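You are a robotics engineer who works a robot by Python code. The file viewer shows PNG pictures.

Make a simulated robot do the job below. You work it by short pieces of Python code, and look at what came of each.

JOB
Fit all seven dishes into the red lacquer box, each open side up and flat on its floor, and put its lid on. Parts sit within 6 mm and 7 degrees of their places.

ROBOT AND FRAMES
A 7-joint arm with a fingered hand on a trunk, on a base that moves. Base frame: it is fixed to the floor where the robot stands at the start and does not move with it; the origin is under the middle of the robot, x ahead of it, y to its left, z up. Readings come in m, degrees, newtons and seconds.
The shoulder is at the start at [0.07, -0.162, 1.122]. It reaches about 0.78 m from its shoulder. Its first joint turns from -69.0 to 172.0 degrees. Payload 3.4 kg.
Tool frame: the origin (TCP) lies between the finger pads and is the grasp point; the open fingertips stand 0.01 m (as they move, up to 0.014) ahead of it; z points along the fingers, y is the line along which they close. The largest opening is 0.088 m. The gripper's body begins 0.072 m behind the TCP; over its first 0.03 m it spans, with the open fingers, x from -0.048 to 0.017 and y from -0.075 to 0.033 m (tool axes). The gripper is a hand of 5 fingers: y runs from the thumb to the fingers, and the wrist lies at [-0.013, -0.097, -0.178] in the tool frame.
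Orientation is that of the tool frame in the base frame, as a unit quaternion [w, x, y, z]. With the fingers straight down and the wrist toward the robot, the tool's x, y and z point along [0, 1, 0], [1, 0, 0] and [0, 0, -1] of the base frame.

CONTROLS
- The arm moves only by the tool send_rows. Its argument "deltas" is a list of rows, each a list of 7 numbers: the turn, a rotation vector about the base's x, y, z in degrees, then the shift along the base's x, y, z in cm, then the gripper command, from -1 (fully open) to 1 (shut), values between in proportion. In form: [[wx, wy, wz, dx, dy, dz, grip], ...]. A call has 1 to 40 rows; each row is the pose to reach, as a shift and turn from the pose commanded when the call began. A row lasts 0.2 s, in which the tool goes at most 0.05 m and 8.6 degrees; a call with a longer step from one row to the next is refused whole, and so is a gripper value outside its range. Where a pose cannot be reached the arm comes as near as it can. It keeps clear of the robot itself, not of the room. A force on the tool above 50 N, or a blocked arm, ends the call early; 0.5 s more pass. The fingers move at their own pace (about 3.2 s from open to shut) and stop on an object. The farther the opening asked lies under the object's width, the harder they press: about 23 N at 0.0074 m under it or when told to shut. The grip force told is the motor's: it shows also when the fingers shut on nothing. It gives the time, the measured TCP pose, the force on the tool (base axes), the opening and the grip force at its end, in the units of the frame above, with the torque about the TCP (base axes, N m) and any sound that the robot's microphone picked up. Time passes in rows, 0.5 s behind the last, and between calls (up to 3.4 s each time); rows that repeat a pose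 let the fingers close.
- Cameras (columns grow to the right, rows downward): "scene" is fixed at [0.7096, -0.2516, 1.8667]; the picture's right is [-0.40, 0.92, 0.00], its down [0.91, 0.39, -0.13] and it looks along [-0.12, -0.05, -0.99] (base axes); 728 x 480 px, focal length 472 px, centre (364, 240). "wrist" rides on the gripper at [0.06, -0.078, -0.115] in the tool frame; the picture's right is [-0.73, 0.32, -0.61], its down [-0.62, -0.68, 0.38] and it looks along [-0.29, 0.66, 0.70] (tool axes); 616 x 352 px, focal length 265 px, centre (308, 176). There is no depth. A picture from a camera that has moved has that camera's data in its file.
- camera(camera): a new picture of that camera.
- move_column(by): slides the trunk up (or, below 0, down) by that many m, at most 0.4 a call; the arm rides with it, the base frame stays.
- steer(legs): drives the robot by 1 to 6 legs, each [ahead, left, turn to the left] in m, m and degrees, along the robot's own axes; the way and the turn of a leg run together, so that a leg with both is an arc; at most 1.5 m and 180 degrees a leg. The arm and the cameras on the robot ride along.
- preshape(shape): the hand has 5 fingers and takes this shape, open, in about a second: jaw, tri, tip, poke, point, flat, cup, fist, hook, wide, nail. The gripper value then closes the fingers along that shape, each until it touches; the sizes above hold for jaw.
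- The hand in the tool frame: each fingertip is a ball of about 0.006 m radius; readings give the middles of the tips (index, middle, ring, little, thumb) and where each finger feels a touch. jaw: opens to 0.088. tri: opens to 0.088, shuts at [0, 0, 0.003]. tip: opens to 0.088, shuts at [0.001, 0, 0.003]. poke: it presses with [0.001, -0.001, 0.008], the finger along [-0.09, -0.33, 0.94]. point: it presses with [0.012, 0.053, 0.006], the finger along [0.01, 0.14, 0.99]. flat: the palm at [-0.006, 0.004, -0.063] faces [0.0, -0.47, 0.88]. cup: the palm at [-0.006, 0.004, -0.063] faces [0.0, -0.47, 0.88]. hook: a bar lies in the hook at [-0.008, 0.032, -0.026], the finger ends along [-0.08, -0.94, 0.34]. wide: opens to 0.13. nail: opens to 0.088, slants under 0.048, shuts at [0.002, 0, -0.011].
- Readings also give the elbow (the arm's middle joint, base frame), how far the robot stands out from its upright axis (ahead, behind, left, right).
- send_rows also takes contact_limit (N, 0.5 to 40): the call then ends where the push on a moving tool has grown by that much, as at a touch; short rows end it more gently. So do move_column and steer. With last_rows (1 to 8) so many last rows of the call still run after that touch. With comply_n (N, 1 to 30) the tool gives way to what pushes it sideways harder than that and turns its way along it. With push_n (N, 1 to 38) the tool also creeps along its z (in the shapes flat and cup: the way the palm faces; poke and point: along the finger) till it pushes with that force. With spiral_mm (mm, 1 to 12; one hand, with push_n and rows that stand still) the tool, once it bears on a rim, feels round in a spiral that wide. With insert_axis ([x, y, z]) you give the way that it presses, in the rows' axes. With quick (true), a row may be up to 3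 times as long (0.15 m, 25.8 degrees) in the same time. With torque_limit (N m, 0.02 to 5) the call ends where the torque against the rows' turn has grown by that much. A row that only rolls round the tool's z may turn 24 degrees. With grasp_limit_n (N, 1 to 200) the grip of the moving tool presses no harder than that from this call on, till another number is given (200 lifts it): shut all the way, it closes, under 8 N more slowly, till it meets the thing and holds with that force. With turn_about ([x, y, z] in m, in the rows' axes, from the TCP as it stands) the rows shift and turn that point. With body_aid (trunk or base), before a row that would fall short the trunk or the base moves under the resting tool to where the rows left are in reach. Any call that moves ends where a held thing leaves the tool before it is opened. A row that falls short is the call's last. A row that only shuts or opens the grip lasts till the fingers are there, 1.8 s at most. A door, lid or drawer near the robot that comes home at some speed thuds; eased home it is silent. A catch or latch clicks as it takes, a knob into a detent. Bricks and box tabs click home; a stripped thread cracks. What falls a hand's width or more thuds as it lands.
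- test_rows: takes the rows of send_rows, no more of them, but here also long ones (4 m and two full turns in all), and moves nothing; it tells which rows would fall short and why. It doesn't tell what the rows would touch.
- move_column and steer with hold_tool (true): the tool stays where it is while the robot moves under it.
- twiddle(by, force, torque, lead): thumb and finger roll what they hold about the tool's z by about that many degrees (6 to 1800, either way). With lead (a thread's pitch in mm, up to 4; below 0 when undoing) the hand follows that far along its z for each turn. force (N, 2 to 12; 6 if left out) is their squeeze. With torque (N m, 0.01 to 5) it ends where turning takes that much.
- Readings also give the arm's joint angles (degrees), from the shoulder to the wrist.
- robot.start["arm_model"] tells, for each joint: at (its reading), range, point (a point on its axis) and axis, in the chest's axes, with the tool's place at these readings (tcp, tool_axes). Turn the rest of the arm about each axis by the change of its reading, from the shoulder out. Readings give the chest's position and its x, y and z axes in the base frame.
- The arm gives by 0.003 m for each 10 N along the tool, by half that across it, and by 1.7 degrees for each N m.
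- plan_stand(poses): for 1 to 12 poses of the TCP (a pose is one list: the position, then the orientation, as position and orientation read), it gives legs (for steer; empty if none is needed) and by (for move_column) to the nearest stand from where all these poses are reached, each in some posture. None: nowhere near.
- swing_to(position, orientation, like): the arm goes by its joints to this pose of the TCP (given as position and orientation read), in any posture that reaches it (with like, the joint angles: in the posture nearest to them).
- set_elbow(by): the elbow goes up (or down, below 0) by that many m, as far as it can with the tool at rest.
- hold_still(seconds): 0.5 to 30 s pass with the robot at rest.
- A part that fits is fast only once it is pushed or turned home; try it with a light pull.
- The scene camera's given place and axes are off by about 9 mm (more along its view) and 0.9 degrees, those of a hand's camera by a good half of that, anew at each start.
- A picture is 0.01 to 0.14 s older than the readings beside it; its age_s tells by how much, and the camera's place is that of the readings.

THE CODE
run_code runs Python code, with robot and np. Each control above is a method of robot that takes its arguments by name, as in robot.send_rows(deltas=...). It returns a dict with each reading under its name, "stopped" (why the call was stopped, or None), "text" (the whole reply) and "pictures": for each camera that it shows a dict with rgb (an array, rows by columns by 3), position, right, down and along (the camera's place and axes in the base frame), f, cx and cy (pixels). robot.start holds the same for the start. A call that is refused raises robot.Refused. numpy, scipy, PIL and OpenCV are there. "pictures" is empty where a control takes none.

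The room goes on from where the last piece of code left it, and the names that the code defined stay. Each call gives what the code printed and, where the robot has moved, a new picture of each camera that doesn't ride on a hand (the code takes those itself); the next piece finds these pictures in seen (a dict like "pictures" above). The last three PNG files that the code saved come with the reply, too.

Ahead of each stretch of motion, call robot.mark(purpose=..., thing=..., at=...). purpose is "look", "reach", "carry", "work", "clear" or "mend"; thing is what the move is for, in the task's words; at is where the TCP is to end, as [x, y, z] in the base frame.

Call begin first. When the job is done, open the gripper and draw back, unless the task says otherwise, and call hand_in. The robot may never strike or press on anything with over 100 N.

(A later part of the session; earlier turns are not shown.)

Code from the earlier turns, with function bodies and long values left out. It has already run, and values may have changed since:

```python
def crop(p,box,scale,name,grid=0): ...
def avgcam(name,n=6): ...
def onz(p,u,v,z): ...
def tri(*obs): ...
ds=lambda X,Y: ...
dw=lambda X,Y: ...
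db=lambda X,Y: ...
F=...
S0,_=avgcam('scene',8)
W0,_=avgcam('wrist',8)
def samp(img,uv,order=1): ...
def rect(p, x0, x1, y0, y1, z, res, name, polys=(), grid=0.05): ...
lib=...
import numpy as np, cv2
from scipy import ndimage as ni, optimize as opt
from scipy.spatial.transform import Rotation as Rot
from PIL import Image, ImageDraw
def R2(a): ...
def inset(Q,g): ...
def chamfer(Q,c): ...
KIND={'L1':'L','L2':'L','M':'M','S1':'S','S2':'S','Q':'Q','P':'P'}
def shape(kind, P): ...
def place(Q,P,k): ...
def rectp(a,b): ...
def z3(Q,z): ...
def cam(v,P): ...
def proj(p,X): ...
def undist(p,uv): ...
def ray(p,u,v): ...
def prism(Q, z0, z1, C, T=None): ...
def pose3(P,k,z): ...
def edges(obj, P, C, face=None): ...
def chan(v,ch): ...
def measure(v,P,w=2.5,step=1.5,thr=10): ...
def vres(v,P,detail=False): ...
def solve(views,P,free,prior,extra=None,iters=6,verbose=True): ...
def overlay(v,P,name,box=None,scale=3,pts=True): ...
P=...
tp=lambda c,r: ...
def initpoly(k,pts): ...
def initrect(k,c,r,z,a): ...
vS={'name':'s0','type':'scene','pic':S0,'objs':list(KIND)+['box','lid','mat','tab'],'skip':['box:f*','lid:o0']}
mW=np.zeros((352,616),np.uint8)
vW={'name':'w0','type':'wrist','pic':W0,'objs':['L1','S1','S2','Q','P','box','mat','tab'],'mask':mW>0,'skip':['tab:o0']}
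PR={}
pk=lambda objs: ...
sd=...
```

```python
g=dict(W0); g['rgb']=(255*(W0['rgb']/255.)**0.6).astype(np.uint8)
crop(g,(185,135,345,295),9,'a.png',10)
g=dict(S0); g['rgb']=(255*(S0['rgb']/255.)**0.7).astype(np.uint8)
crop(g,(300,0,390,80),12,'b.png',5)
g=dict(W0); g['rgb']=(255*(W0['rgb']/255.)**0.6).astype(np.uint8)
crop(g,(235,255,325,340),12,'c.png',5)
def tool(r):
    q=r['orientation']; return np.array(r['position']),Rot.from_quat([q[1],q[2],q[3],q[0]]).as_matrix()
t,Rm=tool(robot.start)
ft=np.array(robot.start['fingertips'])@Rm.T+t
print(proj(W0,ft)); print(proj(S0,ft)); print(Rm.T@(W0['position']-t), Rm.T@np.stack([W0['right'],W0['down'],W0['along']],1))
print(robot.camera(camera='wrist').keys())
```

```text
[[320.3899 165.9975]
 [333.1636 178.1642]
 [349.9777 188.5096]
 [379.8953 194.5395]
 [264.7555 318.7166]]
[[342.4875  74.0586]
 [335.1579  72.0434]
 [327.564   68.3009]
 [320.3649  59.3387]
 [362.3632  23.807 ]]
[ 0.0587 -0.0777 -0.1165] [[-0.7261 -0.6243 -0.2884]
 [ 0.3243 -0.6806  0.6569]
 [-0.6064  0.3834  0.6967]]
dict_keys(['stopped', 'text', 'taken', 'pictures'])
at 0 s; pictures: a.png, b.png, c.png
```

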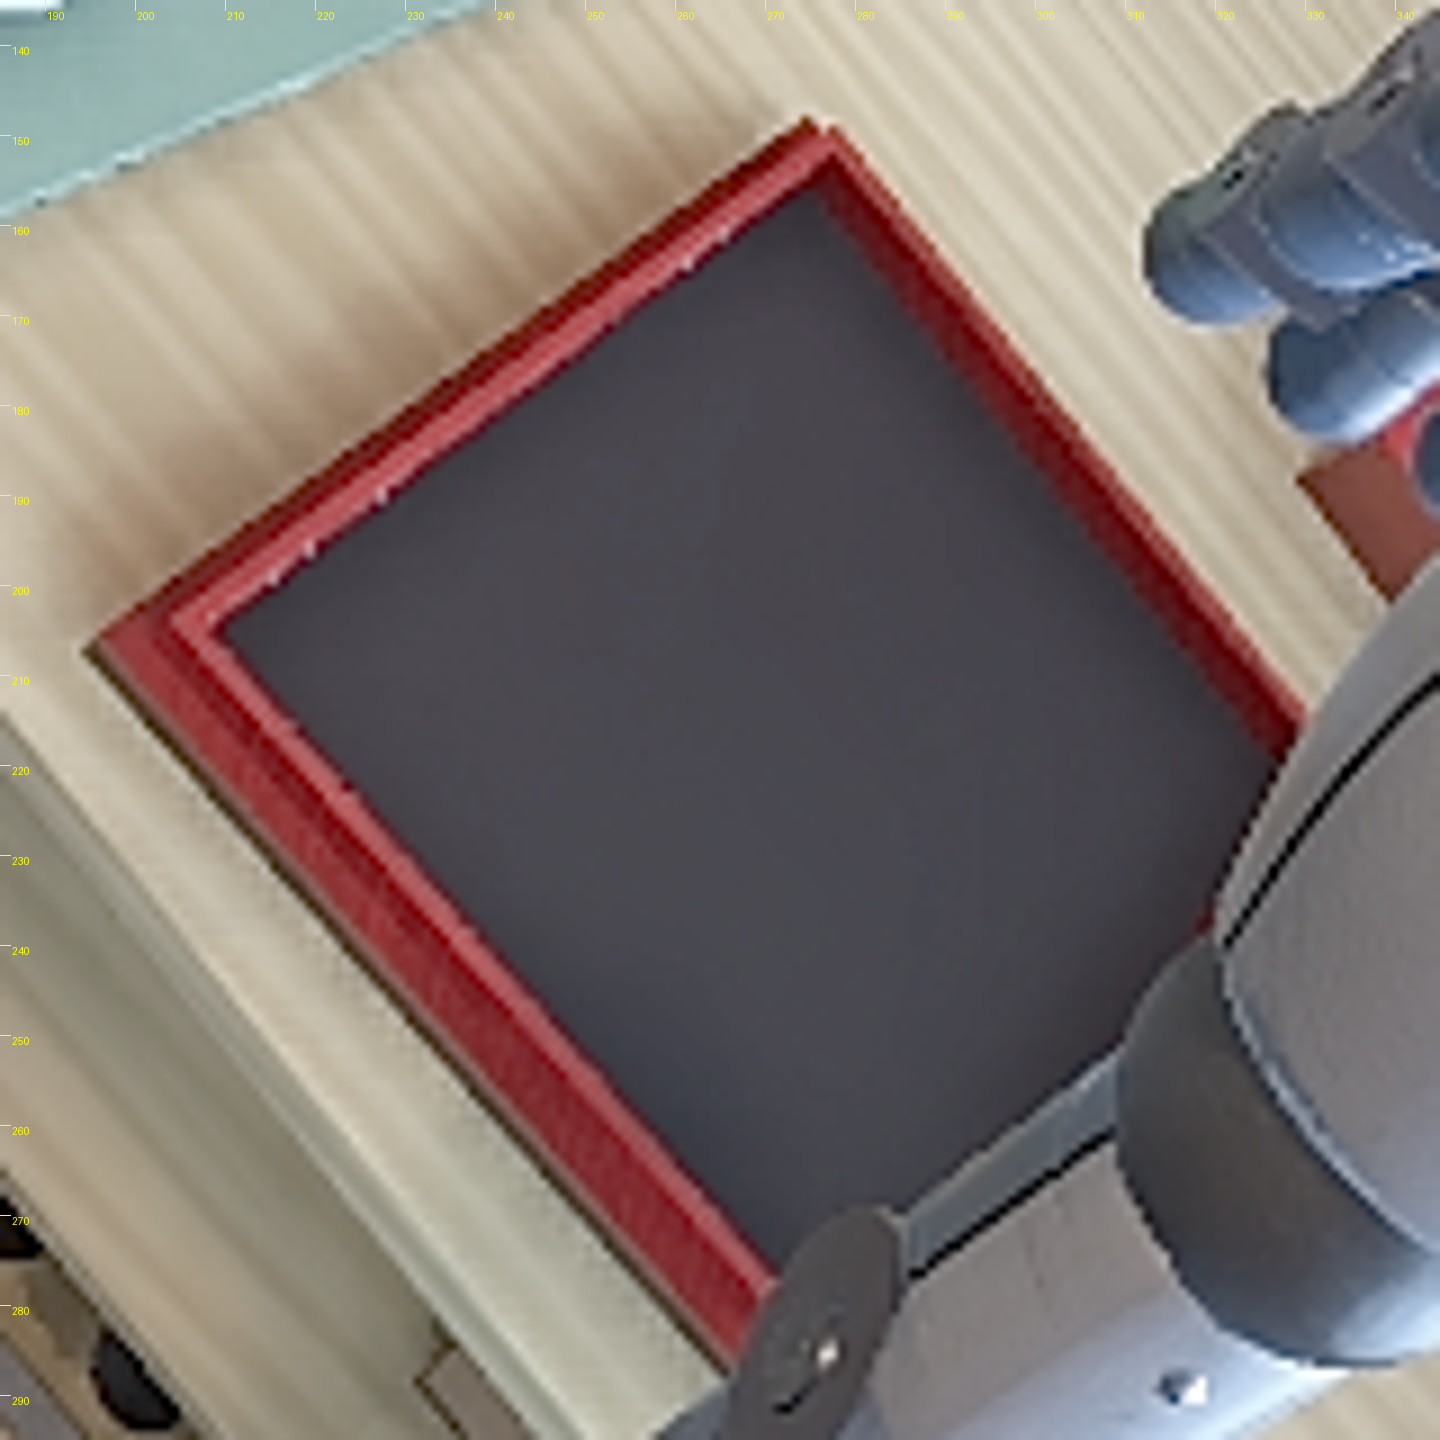

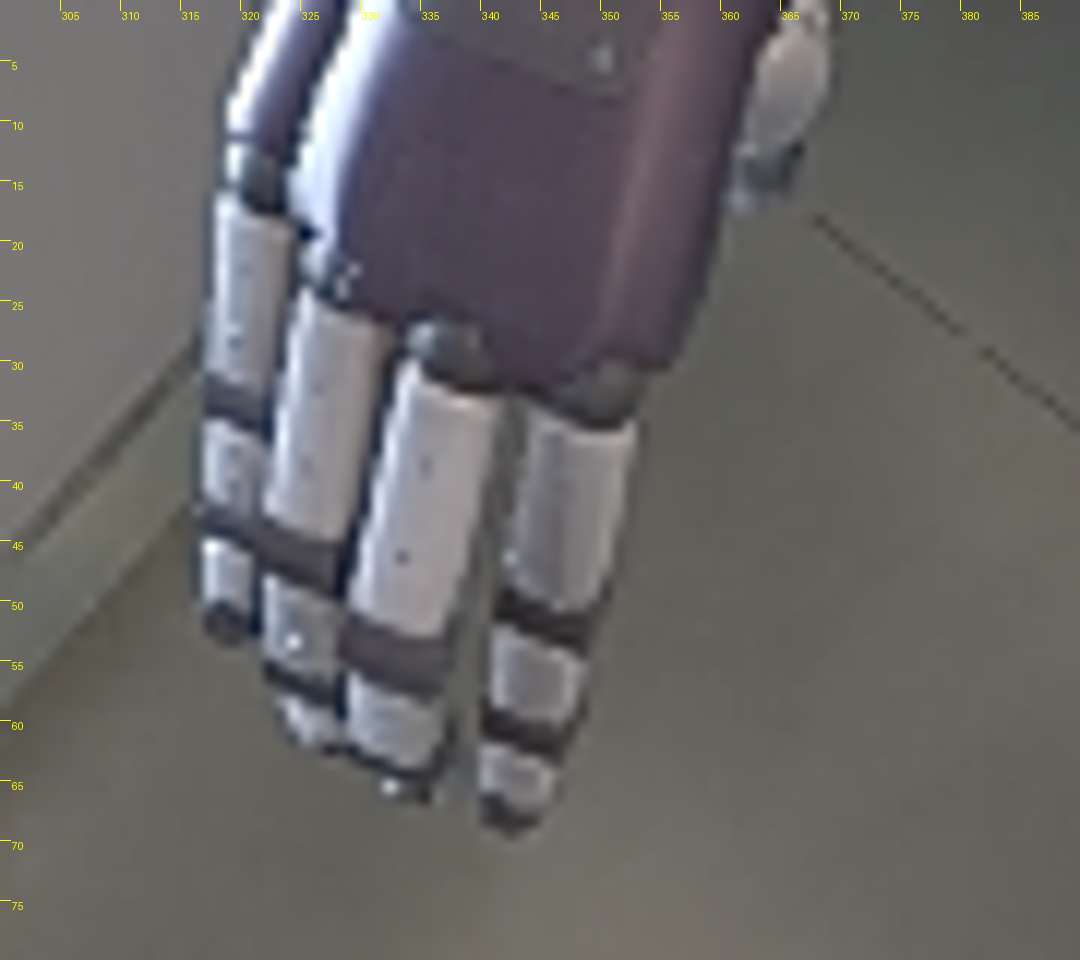

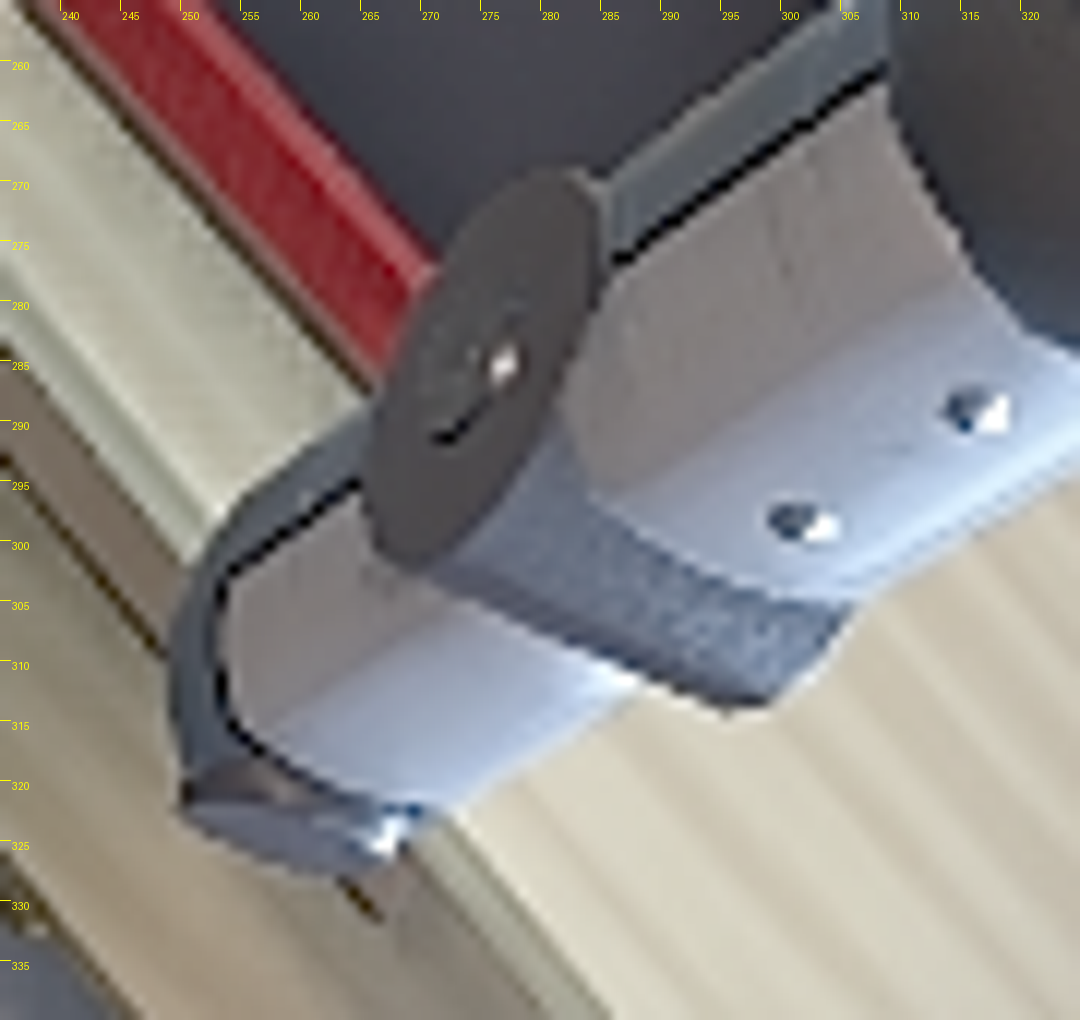

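```python
lib=lib.replace("""        add('o',Q,0,P['bH'],Rm,t,'g',1,0.008,('bb',1))
""","""        add('o',Q,0,0,Rm,t,'g',1,0.008,('bb',1),only=True)
        Lp=rectp(P['bl'],P['bl'])
        add('s',Q,P['bS'],P['bS'],Rm,t,'g',1,0.008,('bb',1),only=False)
        add('t',Lp,P['bH'],P['bH'],Rm,t,'g',1,0.008,('bb',1),only=False)
        add('l',Lp,P['bH'],P['bH'],Rm,t,'r',-1,0.008,None,only=True)
        if face is None:
            Cl=Rm.T@(C-t)
            for i,n in enumerate([(0,-1),(1,0),(0,1),(-1,0)]):
                if obj+':s%d'%i in E:
                    d=Cl[:2]@n
                    if (P['bo']/2-d)/(Cl[2]-P['bS'])>(P['bl']/2-d)/(Cl[2]-P['bH']): del E[obj+':t%d'%i]
                    else: del E[obj+':s%d'%i]
                    if (P['bi']/2-d)/Cl[2]<0.25: E.pop(obj+':f%d'%i,None)
""")
open('lib.py','w').write(lib); exec(lib)
P.update({'bl':0.208,'bS':0.008,'hM':0.068,'M.x':0.664,'M.y':0.042,'M.a':71.5,'scene.k':0})
def show(keys,sd=None): print(', '.join('%s=%.4f'%(k,P[k])+('(%.4f)'%sd[k] if sd and k in sd else '') for k in keys))
def showres(v): print(v['name'],' '.join('%s %.2f/%.2f'%(k,np.median(r),r.std()) for k,r in vres(v,P,True).items()),[proj(cam(v,P),fn(P))-uv for fn,uv,s in v.get('pts',())])
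vS['skip']=['box:f*','lid:o0','L2:o1','M:o0','M:o2','S2:o1','P:o1','P:o2','S1:o2','Q:o2']
measure(vS,P,w=3)
cor=lambda k,Q,zf:(lambda P:np.r_[place(np.array(Q(P))[None],P,k)[0],zf(P)])
zr=lambda P:P['zt']+P['mat']+P['H']
rough=[(cor('mat',lambda P:(-P['mw']/2,-P['ml']/2),lambda P:P['zt']+.002),dw(290,830),0.5),(cor('mat',lambda P:(P['mw']/2,-P['ml']/2),lambda P:P['zt']+.002),dw(833,588),0.5),
(cor('box',lambda P:(-P['bo']/2,P['bo']/2),lambda P:P['zt']),(194,207.3),0.5),(cor('lid',lambda P:(-P['lo']/2,P['lo']/2),lambda P:P['zt']),(328.8,188.2),0.5),
(cor('L1',lambda P:(0,P['hL']*2/3-0.006),zr),dw(349,155),0.7),(cor('S1',lambda P:(0,P['hS']*2/3-0.006),zr),dw(436,630),0.7)]
tips0=[((lambda P,X=ft[0]:X),(319.3,163.5),0.7),((lambda P,X=ft[1]:X),(333.2,176.3),0.7),((lambda P,X=ft[4]:X),(264,312),2.5)]
vW['pts']=rough+tips0; vW['obs']={}
vS['pts']=[((lambda P,X=ft[0]:X),(342.5,66),1.2),((lambda P,X=ft[3]:X),(319.3,50.8),1.2),((lambda P,X=ft[4]:X),(363,14.5),1.5)]
CAMK=[t+'.'+k for t in('scene','wrist') for k in('r0','r1','r2','t0','t1','t2')]
DIM=['hL','hM','hS','aQ','bP','hP','bo','bi','bl','lo','lg','mw','ml','tw','tl','lH','zt']
PR.update({'hM':(0.068,0.005),'bS':(0.008,0.005),'bH':(0.02,0.01),'bl':(0.208,0.01)})
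sd=solve([vS,vW],P,pk(vS['objs'])+DIM+CAMK,PR,iters=10)
show(CAMK+DIM,sd)
vW['pts']=tips0
DIM2=['H','wall','bH','bS','floor','mat','scene.bw','wrist.bw','scene.bb','wrist.bb']
for w_ in(2.5,1.5):
    measure(vS,P,w=w_);measure(vW,P,w=w_); sd=solve([vS,vW],P,pk(vS['objs'])+DIM+CAMK+DIM2,PR,iters=10)
show(sd,sd); showres(vS); showres(vW)
overlay(vS,P,'a.png',(200,90,530,400),4); overlay(vW,P,'b.png',(30,0,380,352),4)
```

```text
cost 273.1
scene.r0=-0.8696(0.0841), scene.r1=-0.0635(0.0833), scene.r2=0.3163(0.2325), scene.t0=-0.0025(0.0022), scene.t1=0.0117(0.0024), scene.t2=-0.0234(0.0048), wrist.r0=0.8360(0.1688), wrist.r1=0.1100(0.2122), wrist.r2=-0.4232(0.2463), wrist.t0=-0.0003(0.0008), wrist.t1=0.0041(0.0007), wrist.t2=-0.0044(0.0015), hL=0.1019(0.0005), hM=0.0711(0.0005), hS=0.0496(0.0003), aQ=0.0713(0.0004), bP=0.1013(0.0010), hP=0.0500(0.0005), bo=0.2322(0.0012), bi=0.2085(0.0011), bl=0.2190(0.0012), lo=0.2284(0.0012), lg=0.2073(0.0011), mw=0.2995(0.0015), ml=0.5172(0.0026), tw=0.5864(0.0030), tl=1.0905(0.0055), lH=0.0404(0.0011), zt=0.7588(0.0026)
cost 507.6
cost 441.3
L1.x=0.7522(0.0039), L1.y=-0.1911(0.0026), L1.a=71.1181(0.2806), L2.x=0.7602(0.0043), L2.y=-0.0301(0.0037), L2.a=-108.8954(0.2943), M.x=0.6702(0.0038), M.y=0.0327(0.0040), M.a=70.9964(0.3943), S1.x=0.5335(0.0021), S1.y=-0.2963(0.0014), S1.a=-174.3706(0.3696), S2.x=0.5986(0.0031), S2.y=-0.0699(0.0031), S2.a=-108.9466(0.4010), Q.x=0.6481(0.0029), Q.y=-0.3307(0.0016), Q.a=-112.1288(0.4318), P.x=0.5844(0.0027), P.y=-0.2027(0.0021), P.a=-108.8883(0.3323), box.x=0.5118(0.0019), box.y=-0.5443(0.0014), box.a=-14.1176(0.2630), lid.x=0.7504(0.0039), lid.y=-0.7747(0.0035), lid.a=-17.0401(0.2743), mat.x=0.6782(0.0035), mat.y=-0.1454(0.0027), mat.a=-18.9315(0.2586), tab.x=0.7052(0.0034), tab.y=-0.4232(0.0017),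 tab.a=-17.0598(0.2574), hL=0.0973(0.0009), hM=0.0678(0.0007), hS=0.0468(0.0005), aQ=0.0678(0.0006), bP=0.0964(0.0010), hP=0.0473(0.0005), bo=0.2252(0.0019), bi=0.2019(0.0017), bl=0.2115(0.0017), lo=0.2218(0.0020), lg=0.2007(0.0017), mw=0.2887(0.0024), ml=0.4980(0.0041), tw=0.5679(0.0047), tl=1.0564(0.0087), lH=0.0395(0.0011), zt=0.7671(0.0032), scene.r0=-0.6902(0.0875), scene.r1=0.0639(0.0818), scene.r2=0.4964(0.2552), scene.t0=-0.0054(0.0023), scene.t1=0.0024(0.0030), scene.t2=0.0051(0.0064), wrist.r0=0.5205(0.1681), wrist.r1=0.1022(0.1135), wrist.r2=-0.2087(0.1833), wrist.t0=-0.0003(0.0005), wrist.t1=0.0031(0.0007), wrist.t2=-0.0044(0.0014), H=0.0264(0.0003), wall=0.0022(0.0003), bH=0.0208(0.0005), bS=0.0106(0.0010), floor=0.0046(0.0006), mat=0.0089(0.0004), scene.bw=0.3133(0.0636), wrist.bw=0.2644(0.0732), scene.bb=-0.1815(0.0997), wrist.bb=0.0202(0.1039)
s0 L1:o0 -0.03/0.06 L1:o1 -0.00/0.09 L1:o2 -0.10/0.15 L1:i0 -0.02/0.08 L1:i1 0.01/0.11 L1:i2 0.01/0.12 L2:o0 -0.03/0.05 L2:o2 -0.01/0.09 L2:i0 -0.01/0.07 L2:i1 0.01/0.10 L2:i2 0.01/0.08 M:o1 -0.01/0.10 M:i0 0.01/0.07 M:i1 0.00/0.12 M:i2 -0.00/0.09 S1:o0 0.09/0.25 S1:o1 0.07/0.10 S1:i0 0.01/0.22 S1:i1 -0.01/0.08 S1:i2 0.11/0.11 S2:o0 0.17/0.07 S2:o2 0.09/0.08 S2:i0 0.09/0.09 S2:i1 0.01/0.12 S2:i2 0.01/0.13 Q:o0 -0.02/0.01 Q:o1 0.08/0.24 Q:o3 -0.20/0.08 Q:i0 0.01/0.04 Q:i1 0.21/0.05 Q:i2 0.00/0.33 Q:i3 0.01/0.12 P:o0 0.09/0.09 P:o3 0.10/0.09 P:i0 0.01/0.13 P:i1 0.03/0.11 P:i2 0.11/0.08 P:i3 0.01/0.13 box:o1 -0.20/0.06 box:o2 0.10/0.13 box:s0 -0.01/0.06 box:s3 -0.01/0.06 box:l1 0.21/0.22 box:l2 -0.01/0.05 box:i0 -0.08/0.08 box:i1 0.11/0.19 box:i2 -0.11/0.19 box:i3 0.10/0.16 lid:o1 0.14/0.15 lid:o2 -0.00/0.25 lid:o3 -0.32/0.27 lid:g0 0.04/0.08 lid:g1 -0.20/0.05 lid:g2 0.00/0.07 lid:g3 0.10/0.06 mat:o0 -0.10/0.09 mat:o1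 -0.00/0.10 mat:o2 0.00/0.11 mat:o3 -0.09/0.09 tab:o0 0.00/0.36 tab:o1 0.10/0.22 tab:o2 0.02/0.38 tab:o3 -0.00/0.13 [array([ 0.8724, -0.6478]), array([ 1.6238, -0.2617]), array([-0.0212, -0.3496])]
w0 L1:o0 0.23/0.11 L1:o1 -0.05/0.16 L1:o2 0.23/0.14 L1:i0 -0.03/0.09 L1:i1 0.07/0.10 L1:i2 -0.05/0.14 S1:o0 0.12/0.03 S1:o1 -0.11/0.14 S1:o2 -0.06/0.14 S1:i0 -0.26/0.15 S1:i1 0.01/0.05 S1:i2 -0.04/0.11 S2:o0 -0.27/0.14 S2:o1 -0.07/0.43 S2:i0 0.15/0.07 S2:i1 0.14/0.10 Q:o0 -0.09/0.27 Q:o1 -0.40/0.13 Q:o2 0.06/0.08 Q:o3 0.13/0.13 Q:i0 0.14/0.10 Q:i1 -0.03/0.21 Q:i2 -0.04/0.08 Q:i3 -0.05/0.15 P:o0 -0.27/0.16 P:o1 0.09/0.25 P:o2 -0.05/0.07 P:o3 0.00/0.13 P:i0 0.07/0.09 P:i1 -0.10/0.11 P:i2 -0.04/0.08 P:i3 -0.13/0.14 box:o3 -0.01/0.05 box:s2 0.09/0.07 box:t1 -0.08/0.08 box:l3 -0.10/0.06 box:i1 1.42/0.05 box:i2 0.00/0.16 box:i3 0.19/0.11 box:f1 0.01/0.17 box:f2 -0.80/0.42 mat:o0 0.05/0.19 mat:o1 -0.38/0.84 mat:o3 0.10/0.15 tab:o1 -0.17/0.27 [array([0.7496, 0.6984]), array([-0.717 , -0.0522]), array([ 1.7568, -2.4522])]
at 0 s; pictures: a.png, b.png
```

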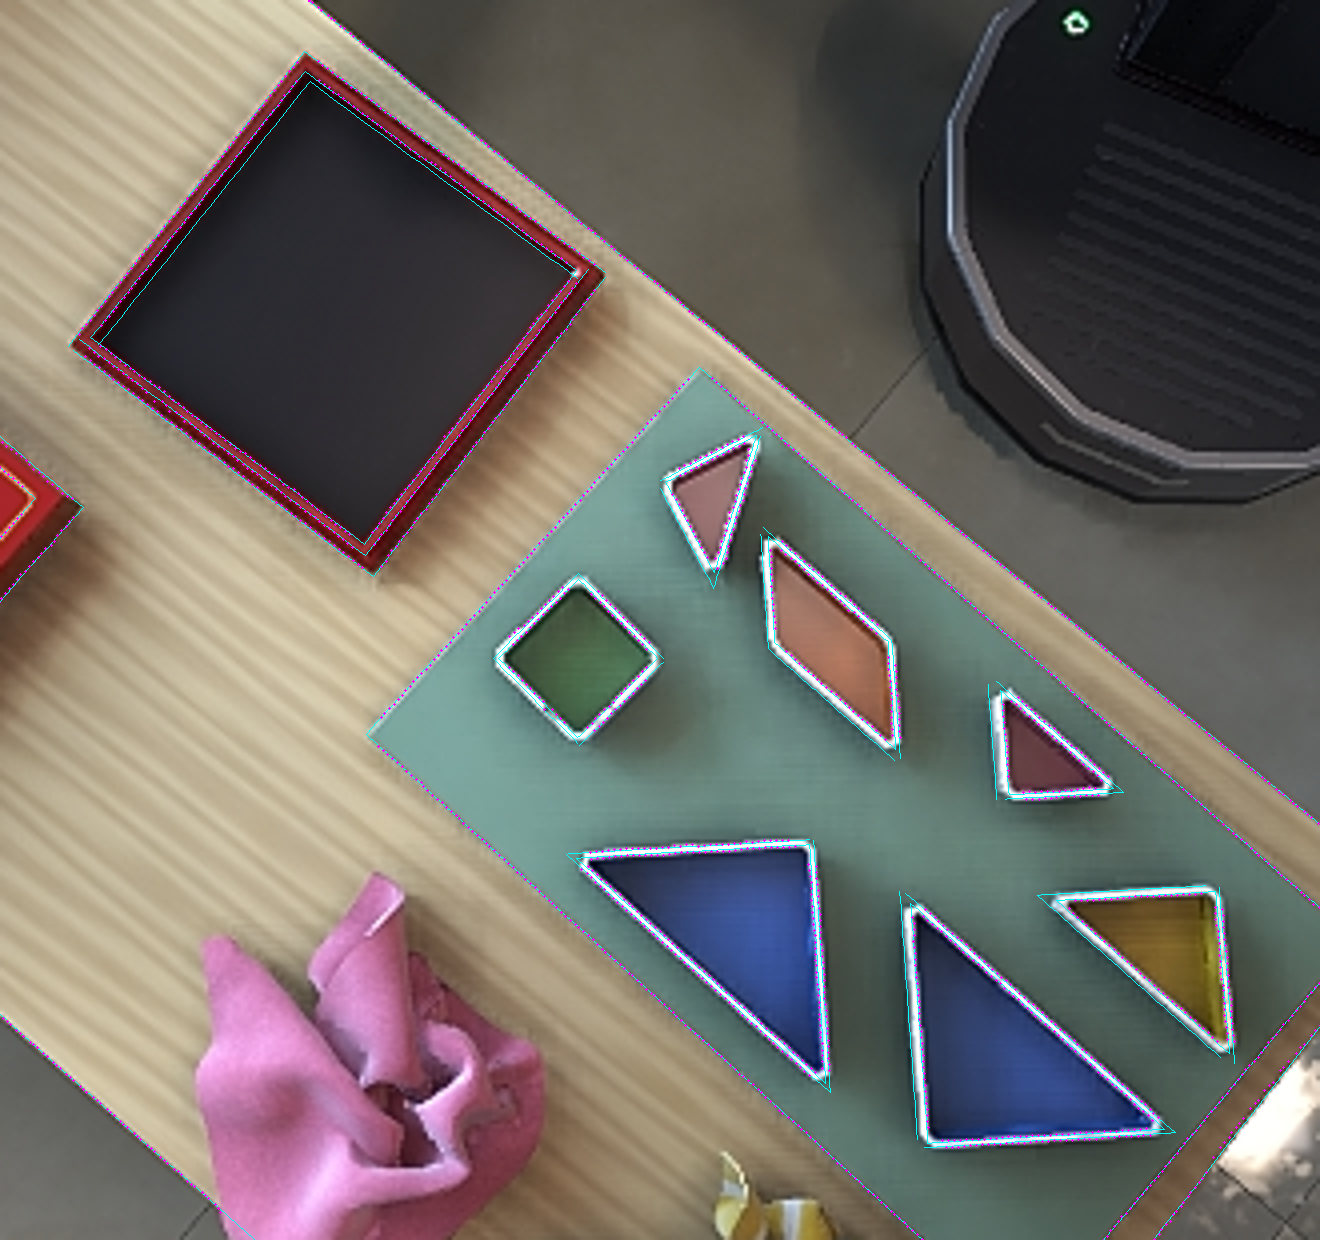

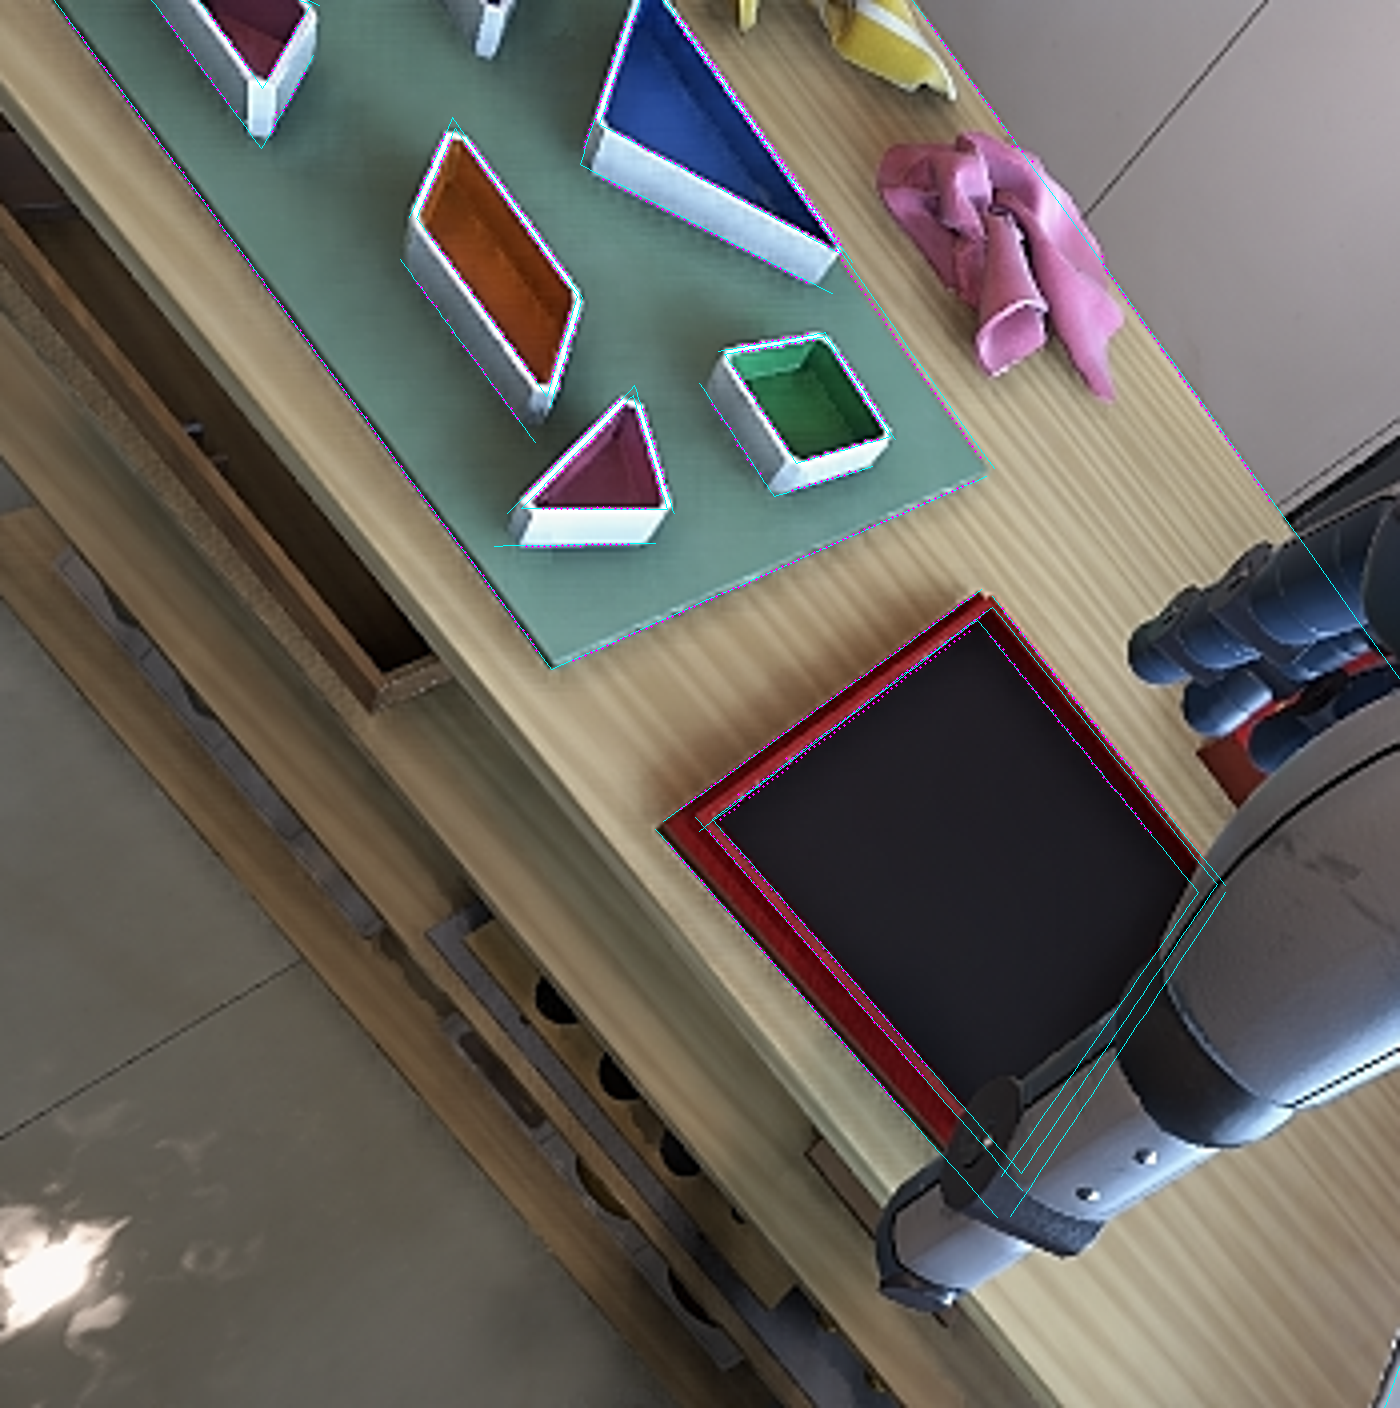

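```python
vW['skip']=['tab:o0','box:i1','box:f2']
for w_ in(1.5,1.5):
    measure(vS,P,w=w_);measure(vW,P,w=w_); sd=solve([vS,vW],P,pk(vS['objs'])+DIM+CAMK+DIM2+['scene.k','wrist.k','scene.f','wrist.f'],PR,iters=10)
show(sd,sd); showres(vS); showres(vW)
r=vres(vS,P,True)
for k in('tab:o0','tab:o1','tab:o2','tab:o3'): print(k,np.round([np.median(x) for x in np.array_split(r[k],12)],2))
r=vres(vW,P,True)
for k in('tab:o1','mat:o3','mat:o1','mat:o0'): print(k,np.round([np.median(x) for x in np.array_split(r[k],12)],2))
```

```text
cost 358.9
cost 361.9
L1.x=0.7523(0.0041), L1.y=-0.1907(0.0028), L1.a=71.1856(0.2828), L2.x=0.7603(0.0044), L2.y=-0.0292(0.0039), L2.a=-108.8624(0.2961), M.x=0.6699(0.0039), M.y=0.0337(0.0043), M.a=71.0668(0.3965), S1.x=0.5334(0.0022), S1.y=-0.2964(0.0015), S1.a=-174.3432(0.3708), S2.x=0.5983(0.0031), S2.y=-0.0692(0.0033), S2.a=-108.8279(0.4060), Q.x=0.6482(0.0030), Q.y=-0.3309(0.0016), Q.a=-112.1000(0.4261), P.x=0.5842(0.0027), P.y=-0.2025(0.0022), P.a=-108.7848(0.3352), box.x=0.5117(0.0019), box.y=-0.5450(0.0015), box.a=-14.0794(0.2643), lid.x=0.7513(0.0041), lid.y=-0.7760(0.0038), lid.a=-16.9859(0.2770), mat.x=0.6781(0.0035), mat.y=-0.1449(0.0029), mat.a=-18.8660(0.2613), tab.x=0.7055(0.0035), tab.y=-0.4235(0.0017), tab.a=-16.9981(0.2599), hL=0.0976(0.0009), hM=0.0680(0.0008), hS=0.0469(0.0005), aQ=0.0679(0.0007), bP=0.0966(0.0010), hP=0.0474(0.0006), bo=0.2253(0.0021), bi=0.2024(0.0018), bl=0.2119(0.0019), lo=0.2222(0.0021), lg=0.2014(0.0018), mw=0.2894(0.0026), ml=0.4996(0.0045), tw=0.5696(0.0051), tl=1.0599(0.0094), lH=0.0398(0.0011), zt=0.7655(0.0034), scene.r0=-0.6920(0.0920), scene.r1=0.0987(0.0992), scene.r2=0.4344(0.2576), scene.t0=-0.0060(0.0025), scene.t1=0.0024(0.0030), scene.t2=0.0013(0.0074), wrist.r0=0.3730(0.1740), wrist.r1=0.1446(0.1179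), wrist.r2=-0.3052(0.1849), wrist.t0=-0.0004(0.0005), wrist.t1=0.0027(0.0007), wrist.t2=-0.0030(0.0017), H=0.0266(0.0004), wall=0.0022(0.0003), bH=0.0209(0.0005), bS=0.0108(0.0010), floor=0.0051(0.0006), mat=0.0089(0.0004), scene.bw=0.3157(0.0638), wrist.bw=0.2685(0.0734), scene.bb=-0.1039(0.1009), wrist.bb=0.0703(0.1049), scene.k=-0.0043(0.0039), wrist.k=-0.0020(0.0018), scene.f=0.0025(0.0045), wrist.f=-0.0051(0.0032)
s0 L1:o0 -0.02/0.07 L1:o1 -0.02/0.09 L1:o2 -0.12/0.15 L1:i0 -0.08/0.08 L1:i1 -0.08/0.11 L1:i2 -0.08/0.12 L2:o0 -0.01/0.04 L2:o2 -0.03/0.09 L2:i0 0.02/0.07 L2:i1 0.02/0.10 L2:i2 0.01/0.09 M:o1 -0.02/0.11 M:i0 0.02/0.08 M:i1 -0.08/0.12 M:i2 0.02/0.08 S1:o0 0.08/0.25 S1:o1 0.08/0.10 S1:i0 0.02/0.22 S1:i1 0.02/0.09 S1:i2 0.01/0.10 S2:o0 0.17/0.07 S2:o2 0.08/0.08 S2:i0 0.02/0.09 S2:i1 0.11/0.13 S2:i2 0.02/0.12 Q:o0 -0.01/0.03 Q:o1 0.09/0.24 Q:o3 -0.13/0.08 Q:i0 0.03/0.04 Q:i1 0.13/0.05 Q:i2 -0.08/0.30 Q:i3 0.01/0.12 P:o0 0.18/0.09 P:o3 0.09/0.10 P:i0 0.02/0.13 P:i1 0.03/0.11 P:i2 0.12/0.08 P:i3 0.03/0.15 box:o1 -0.19/0.06 box:o2 0.10/0.12 box:s0 0.01/0.07 box:s3 0.01/0.06 box:l1 0.21/0.21 box:l2 0.00/0.06 box:i0 -0.10/0.09 box:i1 0.20/0.20 box:i2 -0.10/0.19 box:i3 0.10/0.17 lid:o1 0.10/0.16 lid:o2 0.00/0.24 lid:o3 -0.39/0.27 lid:g0 0.09/0.05 lid:g1 -0.20/0.07 lid:g2 0.00/0.07 lid:g3 0.10/0.06 mat:o0 -0.10/0.08 mat:o1 0.00/0.10 mat:o2 -0.00/0.11 mat:o3 -0.10/0.08 tab:o0 -0.01/0.37 tab:o1 0.00/0.20 tab:o2 -0.00/0.40 tab:o3 0.00/0.13 [array([ 1.2136, -0.2424]), array([2.0559, 0.1948]), array([0.3195, 0.2922])]
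w0 L1:o0 0.13/0.11 L1:o1 -0.07/0.16 L1:o2 0.23/0.13 L1:i0 -0.03/0.10 L1:i1 0.07/0.11 L1:i2 -0.03/0.14 S1:o0 0.12/0.03 S1:o1 -0.13/0.14 S1:o2 0.02/0.13 S1:i0 -0.27/0.14 S1:i1 -0.03/0.05 S1:i2 -0.03/0.10 S2:o0 -0.23/0.15 S2:o1 -0.13/0.45 S2:i0 0.07/0.09 S2:i1 0.17/0.10 Q:o0 -0.17/0.46 Q:o1 -0.33/0.15 Q:o2 0.13/0.09 Q:o3 0.13/0.12 Q:i0 0.08/0.08 Q:i1 -0.03/0.18 Q:i2 -0.03/0.08 Q:i3 -0.03/0.17 P:o0 -0.27/0.17 P:o1 0.13/0.25 P:o2 -0.07/0.08 P:o3 -0.01/0.12 P:i0 0.07/0.09 P:i1 -0.12/0.13 P:i2 -0.02/0.08 P:i3 -0.11/0.13 box:o3 0.03/0.05 box:s2 0.03/0.07 box:t1 0.03/0.07 box:l3 -0.09/0.06 box:i2 -0.10/0.17 box:i3 0.11/0.12 box:f1 -0.00/0.18 mat:o0 0.10/0.16 mat:o1 -0.35/0.82 mat:o3 0.09/0.16 tab:o1 -0.10/0.30 [array([0.8546, 0.6928]), array([-0.6187, -0.0274]), array([ 1.5239, -1.5312])]
tab:o0 [ 0.2   0.1   0.1   0.2  -0.1   0.15 -0.16 -0.01 -0.06 -0.11 -0.21 -0.37]
tab:o1 [-0.2  0.1  0.1  0.1  0.1  0.1  0.   0.   0.  -0.1 -0.2 -0.2]
tab:o2 [-0.21 -0.11  0.1   0.2   0.1   0.1   0.2  -0.45 -0.95 -0.55  0.1   0.2 ]
tab:o3 [-0.1 -0.1  0.  -0.1  0.   0.   0.   0.1  0.1  0.2  0.1 -0. ]
tab:o1 [-0.1  -0.1  -0.1  -0.2  -0.2  -0.2  -0.1   0.69 -0.01 -0.01 -0.01 -0.01]
mat:o3 [ 0.29  0.19  0.09  0.09  0.19 -0.01 -0.   -0.    0.2   0.1  -0.   -0.  ]
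mat:o1 [-1.15 -1.1  -1.1  -1.1  -1.1   0.65  0.3   0.6   0.2   0.3   0.39  0.19]
mat:o0 [ 0.3   0.2   0.3   0.2   0.15  0.2  -0.    0.05 -0.1  -0.   -0.05 -0.05]
at 0 s; pictures: none, as the robot has not moved
```

```python
for k in('scene.k','wrist.k','scene.f','wrist.f'): P[k]=0.
PR['mat']=(0.007,0.003); vW['skip']+=['mat:o1']; measure(vW,P,w=1.5)
sd=solve([vS,vW],P,pk(vS['objs'])+DIM+CAMK+DIM2,PR,iters=10)
show(['zt','mat','bi','floor','bH','H'],sd)
AM=robot.start['arm_model']; AX=np.array(AM['axis']);AX/=np.linalg.norm(AX,axis=1)[:,None]; PT=np.array(AM['point']); Q0=np.array(AM['at']); RG=np.array(AM['range'])
T0=np.array(AM['tcp']); RT0=np.array(AM['tool_axes']).T; SH=PT[1]; WR=PT[5]; WT=RT0.T@(WR-T0)
def rot(ax,th):
    th=np.asarray(th,float)[...,None,None]; K=np.array([[0,-ax[2],ax[1]],[ax[2],0,-ax[0]],[-ax[1],ax[0],0]])
    return np.eye(3)+np.sin(th)*K+(1-np.cos(th))*(K@K)
def ang(ax,u,v):
    u=u-(u@ax)[...,None]*ax; v=v-(v@ax)[...,None]*ax; return np.arctan2(np.cross(u,v)@ax,(u*v).sum(-1))
def dec(R,a,b,c,sg):
    v=R@c; ab=a@b; al=(ab*(b@c)-v@a)/(ab*ab-1); be=(ab*(v@a)-b@c)/(ab*ab-1); x=np.cross(a,b)
    ga=sg*np.sqrt(np.maximum(0,1-al**2-be**2-2*al*be*ab)/(x@x)); z=al[:,None]*a+be[:,None]*b+ga[:,None]*x
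    t2=ang(b,np.broadcast_to(c,z.shape),z); t1=ang(a,z,v); R3=np.swapaxes(rot(a,t1)@rot(b,t2),1,2)@R
    t3=ang(c,np.broadcast_to(b,z.shape),R3@b); return np.degrees(np.stack([t1,t2,t3],1))
q4s=np.linspace(20,144,300); W4=(rot(AX[3],np.radians(q4s-Q0[3]))@(WR-PT[3]))+PT[3]; D4=np.linalg.norm(W4-SH,axis=1)
print(D4[::30],WT)
sgS=np.sign(np.cross(AX[0],AX[1])@AX[2]); sgW=np.sign(np.cross(AX[4],AX[5])@AX[6])
def Rdown(psi):
    c,s=np.cos(np.radians(psi)),np.sin(np.radians(psi)); return np.array([[-s,c,0],[c,s,0],[0,0,-1.]])
PH=np.radians(np.arange(0,360,5))
def ik(pos,Rm,stand,sw=1):
    x,y,h,cz=stand; B=rot(np.array([0,0,1.]),np.radians(h)); p=B.T@(np.array(pos)-[x,y,cz]); R=B.T@Rm
    W=p+R@WT; d=np.linalg.norm(W-SH)
    if d>D4.max() or d<D4.min(): return None
    q4=np.interp(-d,-D4,q4s); R4=rot(AX[3],np.radians(q4-Q0[3])); u=(R4@(WR-PT[3])+PT[3]-SH)/d; v=(W-SH)/d
    n=np.cross(u,v); Ra=rot(n/np.linalg.norm(n),np.arctan2(np.linalg.norm(n),u@v)); Rs=rot(v,PH)@Ra
    qs=dec(Rs,AX[0],AX[1],AX[2],sgS); qw=dec(np.swapaxes(Rs@R4,1,2)@R@RT0.T,AX[4],AX[5],AX[6],sgW*sw)
    q=np.concatenate([qs,np.full((len(PH),1),q4-Q0[3]),qw],1)+Q0; mid=RG.mean(1); q=(q-mid+180)%360-180+mid
    el=Rs@(PT[3]-SH)+SH
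    m=np.minimum(q-RG[:,0],RG[:,1]-q).min(1)
    m=np.where((el[:,2]+cz<0.90)|((el[:,1]>-0.2)&(el[:,0]<0.22)),-99,m)
    i=m.argmax(); return m[i],q[i],B@el[i]+[x,y,cz]
print(ik(robot.start['position'],Rdown(0),(0,0,0,1.1225)))
Tt=R2(-17); tf=lambda x,y:Tt@np.array([x,y])
for nm,uv,z in[('drawer',(124,177),0.73),('drawer',(10,32),0.73),('leg',(22,138),0.15)]: X=onz(cam(vW,P),*uv,z); print(nm,Tt.T@X[:2])
for nm,uv,z in[('wallfoot',(300,46),0),('wallfoot',(30,360),0),('sill',(250,40),0.75),('sill',(250,40),0.9)]: X=onz(cam(vS,P),*uv,z); print(nm,Tt.T@X[:2])
for h in(-17,10,35):
  for cz in(1.0,1.12,1.25):
    st=(*tf(0.19,0.02),h,cz); print('h',h,'cz',cz)
    for nm,pt in[('L2',(0.73,-0.02)),('S1',(0.53,-0.29)),('box',(0.51,-0.545))]:
        out=[]
        for psi in range(-120,181,20):
            r=ik((*pt,0.80),Rdown(psi),st); out.append(-99 if r is None else int(r[0]))
        print('  %4s'%nm,' '.join('%4d'%o for o in out))
print('      ',' '.join('%4d'%o for o in range(-120,181,20)))
```

```text
cost 280.1
zt=0.7634(0.0033), mat=0.0108(0.0005), bi=0.2027(0.0017), floor=0.0060(0.0006), bH=0.0218(0.0005), H=0.0259(0.0004)
[0.5714 0.5634 0.5489 0.528  0.501  0.4681 0.4297 0.3865 0.3388 0.2873] [-0.0126 -0.0968 -0.1778]
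(np.float64(21.73701412420661), array([ 53.698 , 122.5987, -42.7248, 112.9073, 113.7438, -59.263 ,  -0.5637]), array([-0.038 , -0.4293,  1.2294]))
drawer [ 0.4875 -0.1586]
drawer [0.4921 0.1203]
leg [0.5146 0.2548]
wallfoot [ 0.1397 -0.8992]
wallfoot [ 1.7805 -0.8654]
sill [ 0.4558 -0.6581]
sill [ 0.4963 -0.5743]
h -17 cz 1.0
    L2  -99  -99  -67  -55  -47  -40  -34  -29  -27  -28  -33  -43  -99  -99  -99  -99
    S1  -11  -10   -7   -2    1    0    2    7   14   19   13    9    5    0   -4   -8
   box    6   12   18   26   29   34   42   33   17    8   -1  -12  -18  -18  -11   -6
h -17 cz 1.12
    L2  -99  -99  -99  -58  -48  -41  -36  -33  -31  -32  -37  -99  -99  -99  -99  -99
    S1  -14  -13  -13  -11   -8   -4    0    1    2    1   -2   -5   -5   -9  -11  -13
   box   -1    2    5    8   11   13   12    7    0   -7  -15  -22  -26  -24  -19  -13
h -17 cz 1.25
    L2  -99  -99  -99  -99  -62  -51  -46  -43  -43  -46  -99  -99  -99  -99  -99  -99
    S1  -27  -27  -23  -14  -11   -7   -7  -11  -13  -18  -21  -23  -24  -26  -27  -28
   box  -25  -22  -19  -16  -14  -14  -17  -23  -33  -47  -99  -99  -99  -99  -99  -99
h 10 cz 1.0
    L2  -31  -27  -23  -19  -12   -7   -3    0    1    1    0   -3   -9  -14  -22  -31
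    S1   -1   -5  -99  -99  -99  -99  -99  -99    4   12   19   22   16   12   12    8
   box   18   19   21   22   19   18   20   24   19    7   -1   -9  -11   -9   -1    8
h 10 cz 1.12
    L2  -35  -30  -27  -23  -20  -17  -13  -11   -8   -8  -11  -13  -18  -24  -99  -99
    S1    3    2    1    0  -99  -99    1    6   13   20   26   32   18   11    8    6
   box   17   22   29   30   32   33   34   32   25   14    4   -3   -5   -3    1    8
h 10 cz 1.25
    L2  -99  -99  -41  -36  -32  -29  -27  -25  -24  -25  -28  -33  -99  -99  -99  -99
    S1  -20  -21  -23  -15    0    2    2    3    5    2   -4   -5  -11  -16  -21  -21
   box   -3    2    1    0   22    4    6    8    5   -4  -99  -99  -99  -99  -37  -23
h 35 cz 1.0
    L2   -6   -5   -1    1    5   11   17   18   22   29   31   18   11    6    0   -6
    S1   -3  -99  -99  -99  -99  -99  -99    0    2    5    7   11   14   13   13   10
   box   13   14   16   21   22   21   17   16   10   -1  -12  -19  -19  -12   -1   10
h 35 cz 1.12
    L2   -9   -8   -5   -3   -1    1    4    7    9    9    7    3   -1   -6   -9  -11
    S1   10    4  -99  -99  -99  -99    2    9   13   16   18   24   26   25   22   19
   box   24   30   33   36   32   22   11    6   11    3   -9  -17  -15   -7    3   16
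h 35 cz 1.25
    L2  -32  -28  -24  -22  -21  -17  -14  -12  -12  -15  -19  -25  -30  -35  -40  -99
    S1   -3   -3   -5   -1    4    1   -7   18   16    8    3    3   -2   -8   -5    0
   box   10    5   16    2   16   27   23   17  -99  -99  -99  -99  -99  -99  -99   10
       -120 -100  -80  -60  -40  -20    0   20   40   60   80  100  120  140  160  180
at 0 s; pictures: none, as the robot has not moved
```

```python
def ikall(pos,Rm,stand,ss=-1):
    x,y,h,cz=stand; B=rot(np.array([0,0,1.]),np.radians(h)); p=B.T@(np.array(pos)-[x,y,cz]); R=B.T@Rm
    W=p+R@WT; d=np.linalg.norm(W-SH)
    if d>D4.max() or d<D4.min(): return None
    q4=np.interp(-d,-D4,q4s); R4=rot(AX[3],np.radians(q4-Q0[3])); u=(R4@(WR-PT[3])+PT[3]-SH)/d; v=(W-SH)/d
    n=np.cross(u,v); Ra=rot(n/np.linalg.norm(n),np.arctan2(np.linalg.norm(n),u@v)); Rs=rot(v,PH)@Ra
    qs=dec(Rs,AX[0],AX[1],AX[2],sgS*ss); qw=dec(np.swapaxes(Rs@R4,1,2)@R@RT0.T,AX[4],AX[5],AX[6],sgW)
    q=np.concatenate([qs,np.full((len(PH),1),q4-Q0[3]),qw],1)+Q0; mid=RG.mean(1); q=(q-mid+180)%360-180+mid
    el=Rs@(PT[3]-SH)+SH
    m=np.minimum(q-RG[:,0],RG[:,1]-q).min(1)
    m=np.where((el[:,2]+cz<0.90)|((el[:,1]>-0.2)&(el[:,0]<0.22)),-99,m)
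    return m,q,el@B.T+[x,y,cz]
def ik(pos,Rm,stand,ss=-1):
    r=ikall(pos,Rm,stand,ss)
    if r is None: return None
    i=r[0].argmax(); return r[0][i],r[1][i],r[2][i]
for yt,h in((0.05,-17),(0.0,0),(-0.05,15),(-0.1,30)):
  for cz in(1.05,1.12,1.2):
    st=(*tf(0.19,yt),h,cz); print('yt',yt,'h',h,'cz',cz)
    for nm,pt in[('L2',(0.73,-0.02)),('S1',(0.53,-0.29)),('box',(0.51,-0.545))]:
        out=[]
        for psi in range(-120,181,20):
            r=ik((*pt,0.80),Rdown(psi),st); out.append(-99 if r is None else int(r[0]))
        r=ik((*pt,0.80),Rdown(20),st)
        print('  %4s'%nm,' '.join('%4d'%o for o in out),None if r is None else np.round(r[1]))
print('      ',' '.join('%4d'%o for o in range(-120,181,20)))
```

```text
yt 0.05 h -17 cz 1.05
    L2  -99  -99   -8    0    6   14   22   29   33   32   27   15  -99  -99  -99  -99 [  91.    7. -106.   89.   58.  -51.   61.]
    S1   -5   -1    1    2    3    2    5   11   18   26   29   19   12    6    2    0 [ 106.   71. -126.  133.   55.  -39.   39.]
   box   12   13   15   17   26   36   41   31   20    8   -5  -18  -25  -22  -11    0 [ 77.  83. -90.  84. 118. -50. -50.]
yt 0.05 h -17 cz 1.12
    L2  -99  -99   -8   -1    6   14   22   29   31   30   25   13  -99  -99  -99  -99 [  80.    6. -105.   84.   48.  -49.   60.]
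    S1   -3   -4    1    0    3    9   11   17   24   32   32   23   17   10    6    3 [ 68.  71. -97. 127.  44. -40.  36.]
   box   14   13   15   22   37   46   52   39   24   10   -5  -99  -99  -99  -12    2 [ 62.  79. -86.  78. 124. -41. -59.]
yt 0.05 h -17 cz 1.2
    L2  -99  -99  -99   -1    6   14   22   27   28   25   18  -99  -99  -99  -99  -99 [ 60.   4. -92.  72.  36. -49.  47.]
    S1   -2   -5    0    0    4   16   23   28   34   42   38   27   20   13    9    6 [ 36.  64. -73. 116.  37. -37.  28.]
   box   16   15   19   30   45   57   57   40   24    6  -99  -99  -99  -99  -99   -2 [ 36.  69. -60.  66. 121. -41. -68.]
yt 0.0 h 0 cz 1.05
    L2  -99  -13   -2    6   11   17   21   30   37   42   37   23    6  -99  -99  -99 [  99.   18. -117.   96.   56.  -49.   77.]
    S1    0   -3   -3  -99  -99  -99  -99    0    7   15   22   21   13    7    4    1 [-33.  85.  15. 143.  49. -53.  42.]
   box   22   23   24   22   23   24   22   20   16   11    3   -2   -6   -4    0    9 [ 134.   41.  126.   98. -102.  -56. -146.]
yt 0.0 h 0 cz 1.12
    L2  -99  -99   -1    6   11   16   22   31   40   44   40   26    5  -99  -99  -99 [  87.   17. -115.   91.   46.  -48.   78.]
    S1    1   -1   -5   -3   -4    0    2    7   13   21   28   28   19   13    8    5 [  2.  82. -35. 137.  32. -45.  49.]
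   box   22   21   23   26   19   23   25   22   20   17    6   -1   -5   -2    4   12 [-44.  62.  40.  93.  95. -55. -44.]
yt 0.0 h 0 cz 1.2
    L2  -99  -99  -99    6   13   17   25   35   42   42   37   23  -99  -99  -99  -99 [  73.   16. -111.   80.   36.  -45.   76.]
    S1    4    1   -4   -2   -2    7   15   19   24   31   38   36   26   18   12   10 [ -5.  70. -36. 125.  23. -41.  42.]
   box   22   21   22   27   28   33   32   33   32   19    9    0   -4   -5    2   12 [-32.  59.  22.  82.  96. -48. -54.]
yt -0.05 h 15 cz 1.05
    L2  -99   -8   -3    4    8   12   19   26   36   40   40   29   13   -5  -99  -99 [  98.   31. -116.  100.   53.  -55.   82.]
    S1   -4   -6   -7  -99  -99  -99  -99  -99    0    7   14   13   10    9    9    8 None
   box   28   21   16   14   16   21   20   18   17   16   10    2    1    1    7   13 [ 150.   49.  106.  107. -100.  -55. -154.]
yt -0.05 h 15 cz 1.12
    L2  -99  -99   -2    5   10   13   19   27   39   44   43   31   14  -99  -99  -99 [  86.   30. -114.   94.   43.  -53.   84.]
    S1   -1   -1   -6   -6  -99  -99  -99    1    7   13   20   26   23   13   10    8 [-61.  75.  24. 143.  22. -50.  57.]
   box   29   26   21   20   19   19   17   14   16   17   11    1    2    6   10   18 [-49.  40.  61. 101.  84. -66. -41.]
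yt -0.05 h 15 cz 1.2
    L2  -99  -99  -99    6   10   16   22   33   44   49   45   30  -99  -99  -99  -99 [  75.   26. -114.   84.   34.  -47.   86.]
    S1    3    2   -2   -5   -2    2   10   13   18   25   31   37   30   23   17   12 [-38.  66.  -7. 130.  12. -44.  54.]
   box   27   26   26   21   20   25   24   21   18   16   15    9    5    3    8   16 [-44.  39.  48.  91.  83. -57. -50.]
yt -0.1 h 30 cz 1.05
    L2  -99   -7   -3    1    6   11   15   25   32   41   40   31   17    0  -99  -99 [ 102.   43. -122.  102.   53.  -56.   87.]
    S1    3    0  -99  -99  -99  -99  -99  -99  -99    2    8   11   10   13   13   14 None
   box   22   15   10    9   11   16   16   12    9    6    4    0    4    5   10   17 [ 152.   55.   87.  112.  -91.  -67. -160.]
yt -0.1 h 30 cz 1.12
    L2  -99   -9   -1    3    8   12   17   27   36   46   44   34   18   -1  -99  -99 [  89.   42. -118.   97.   43.  -54.   90.]
    S1    3    0   -1  -99  -99  -99  -99  -99    2    9   15   14   13   12   12   15 None
   box   28   21   16   15   17   15   13   10    7    3    1    1    7   10   15   22 [-53.  23.  74. 107.  81. -71. -40.]
yt -0.1 h 30 cz 1.2
    L2  -99  -99    4    6   10   14   21   31   44   52   49   34   15  -99  -99  -99 [  74.   39. -111.   86.   33.  -50.   91.]
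    S1    5    0   -1   -1    0    2    7   10   15   20   22   23   37   27   19   15 [-55.  54.  10. 134.   7. -48.  57.]
   box   30   29   25   16   18   21   20   18   13    9    5    2    0    3   10   16 [-47.  21.  64.  96.  77. -63. -50.]
       -120 -100  -80  -60  -40  -20    0   20   40   60   80  100  120  140  160  180
at 0 s; pictures: none, as the robot has not moved
```

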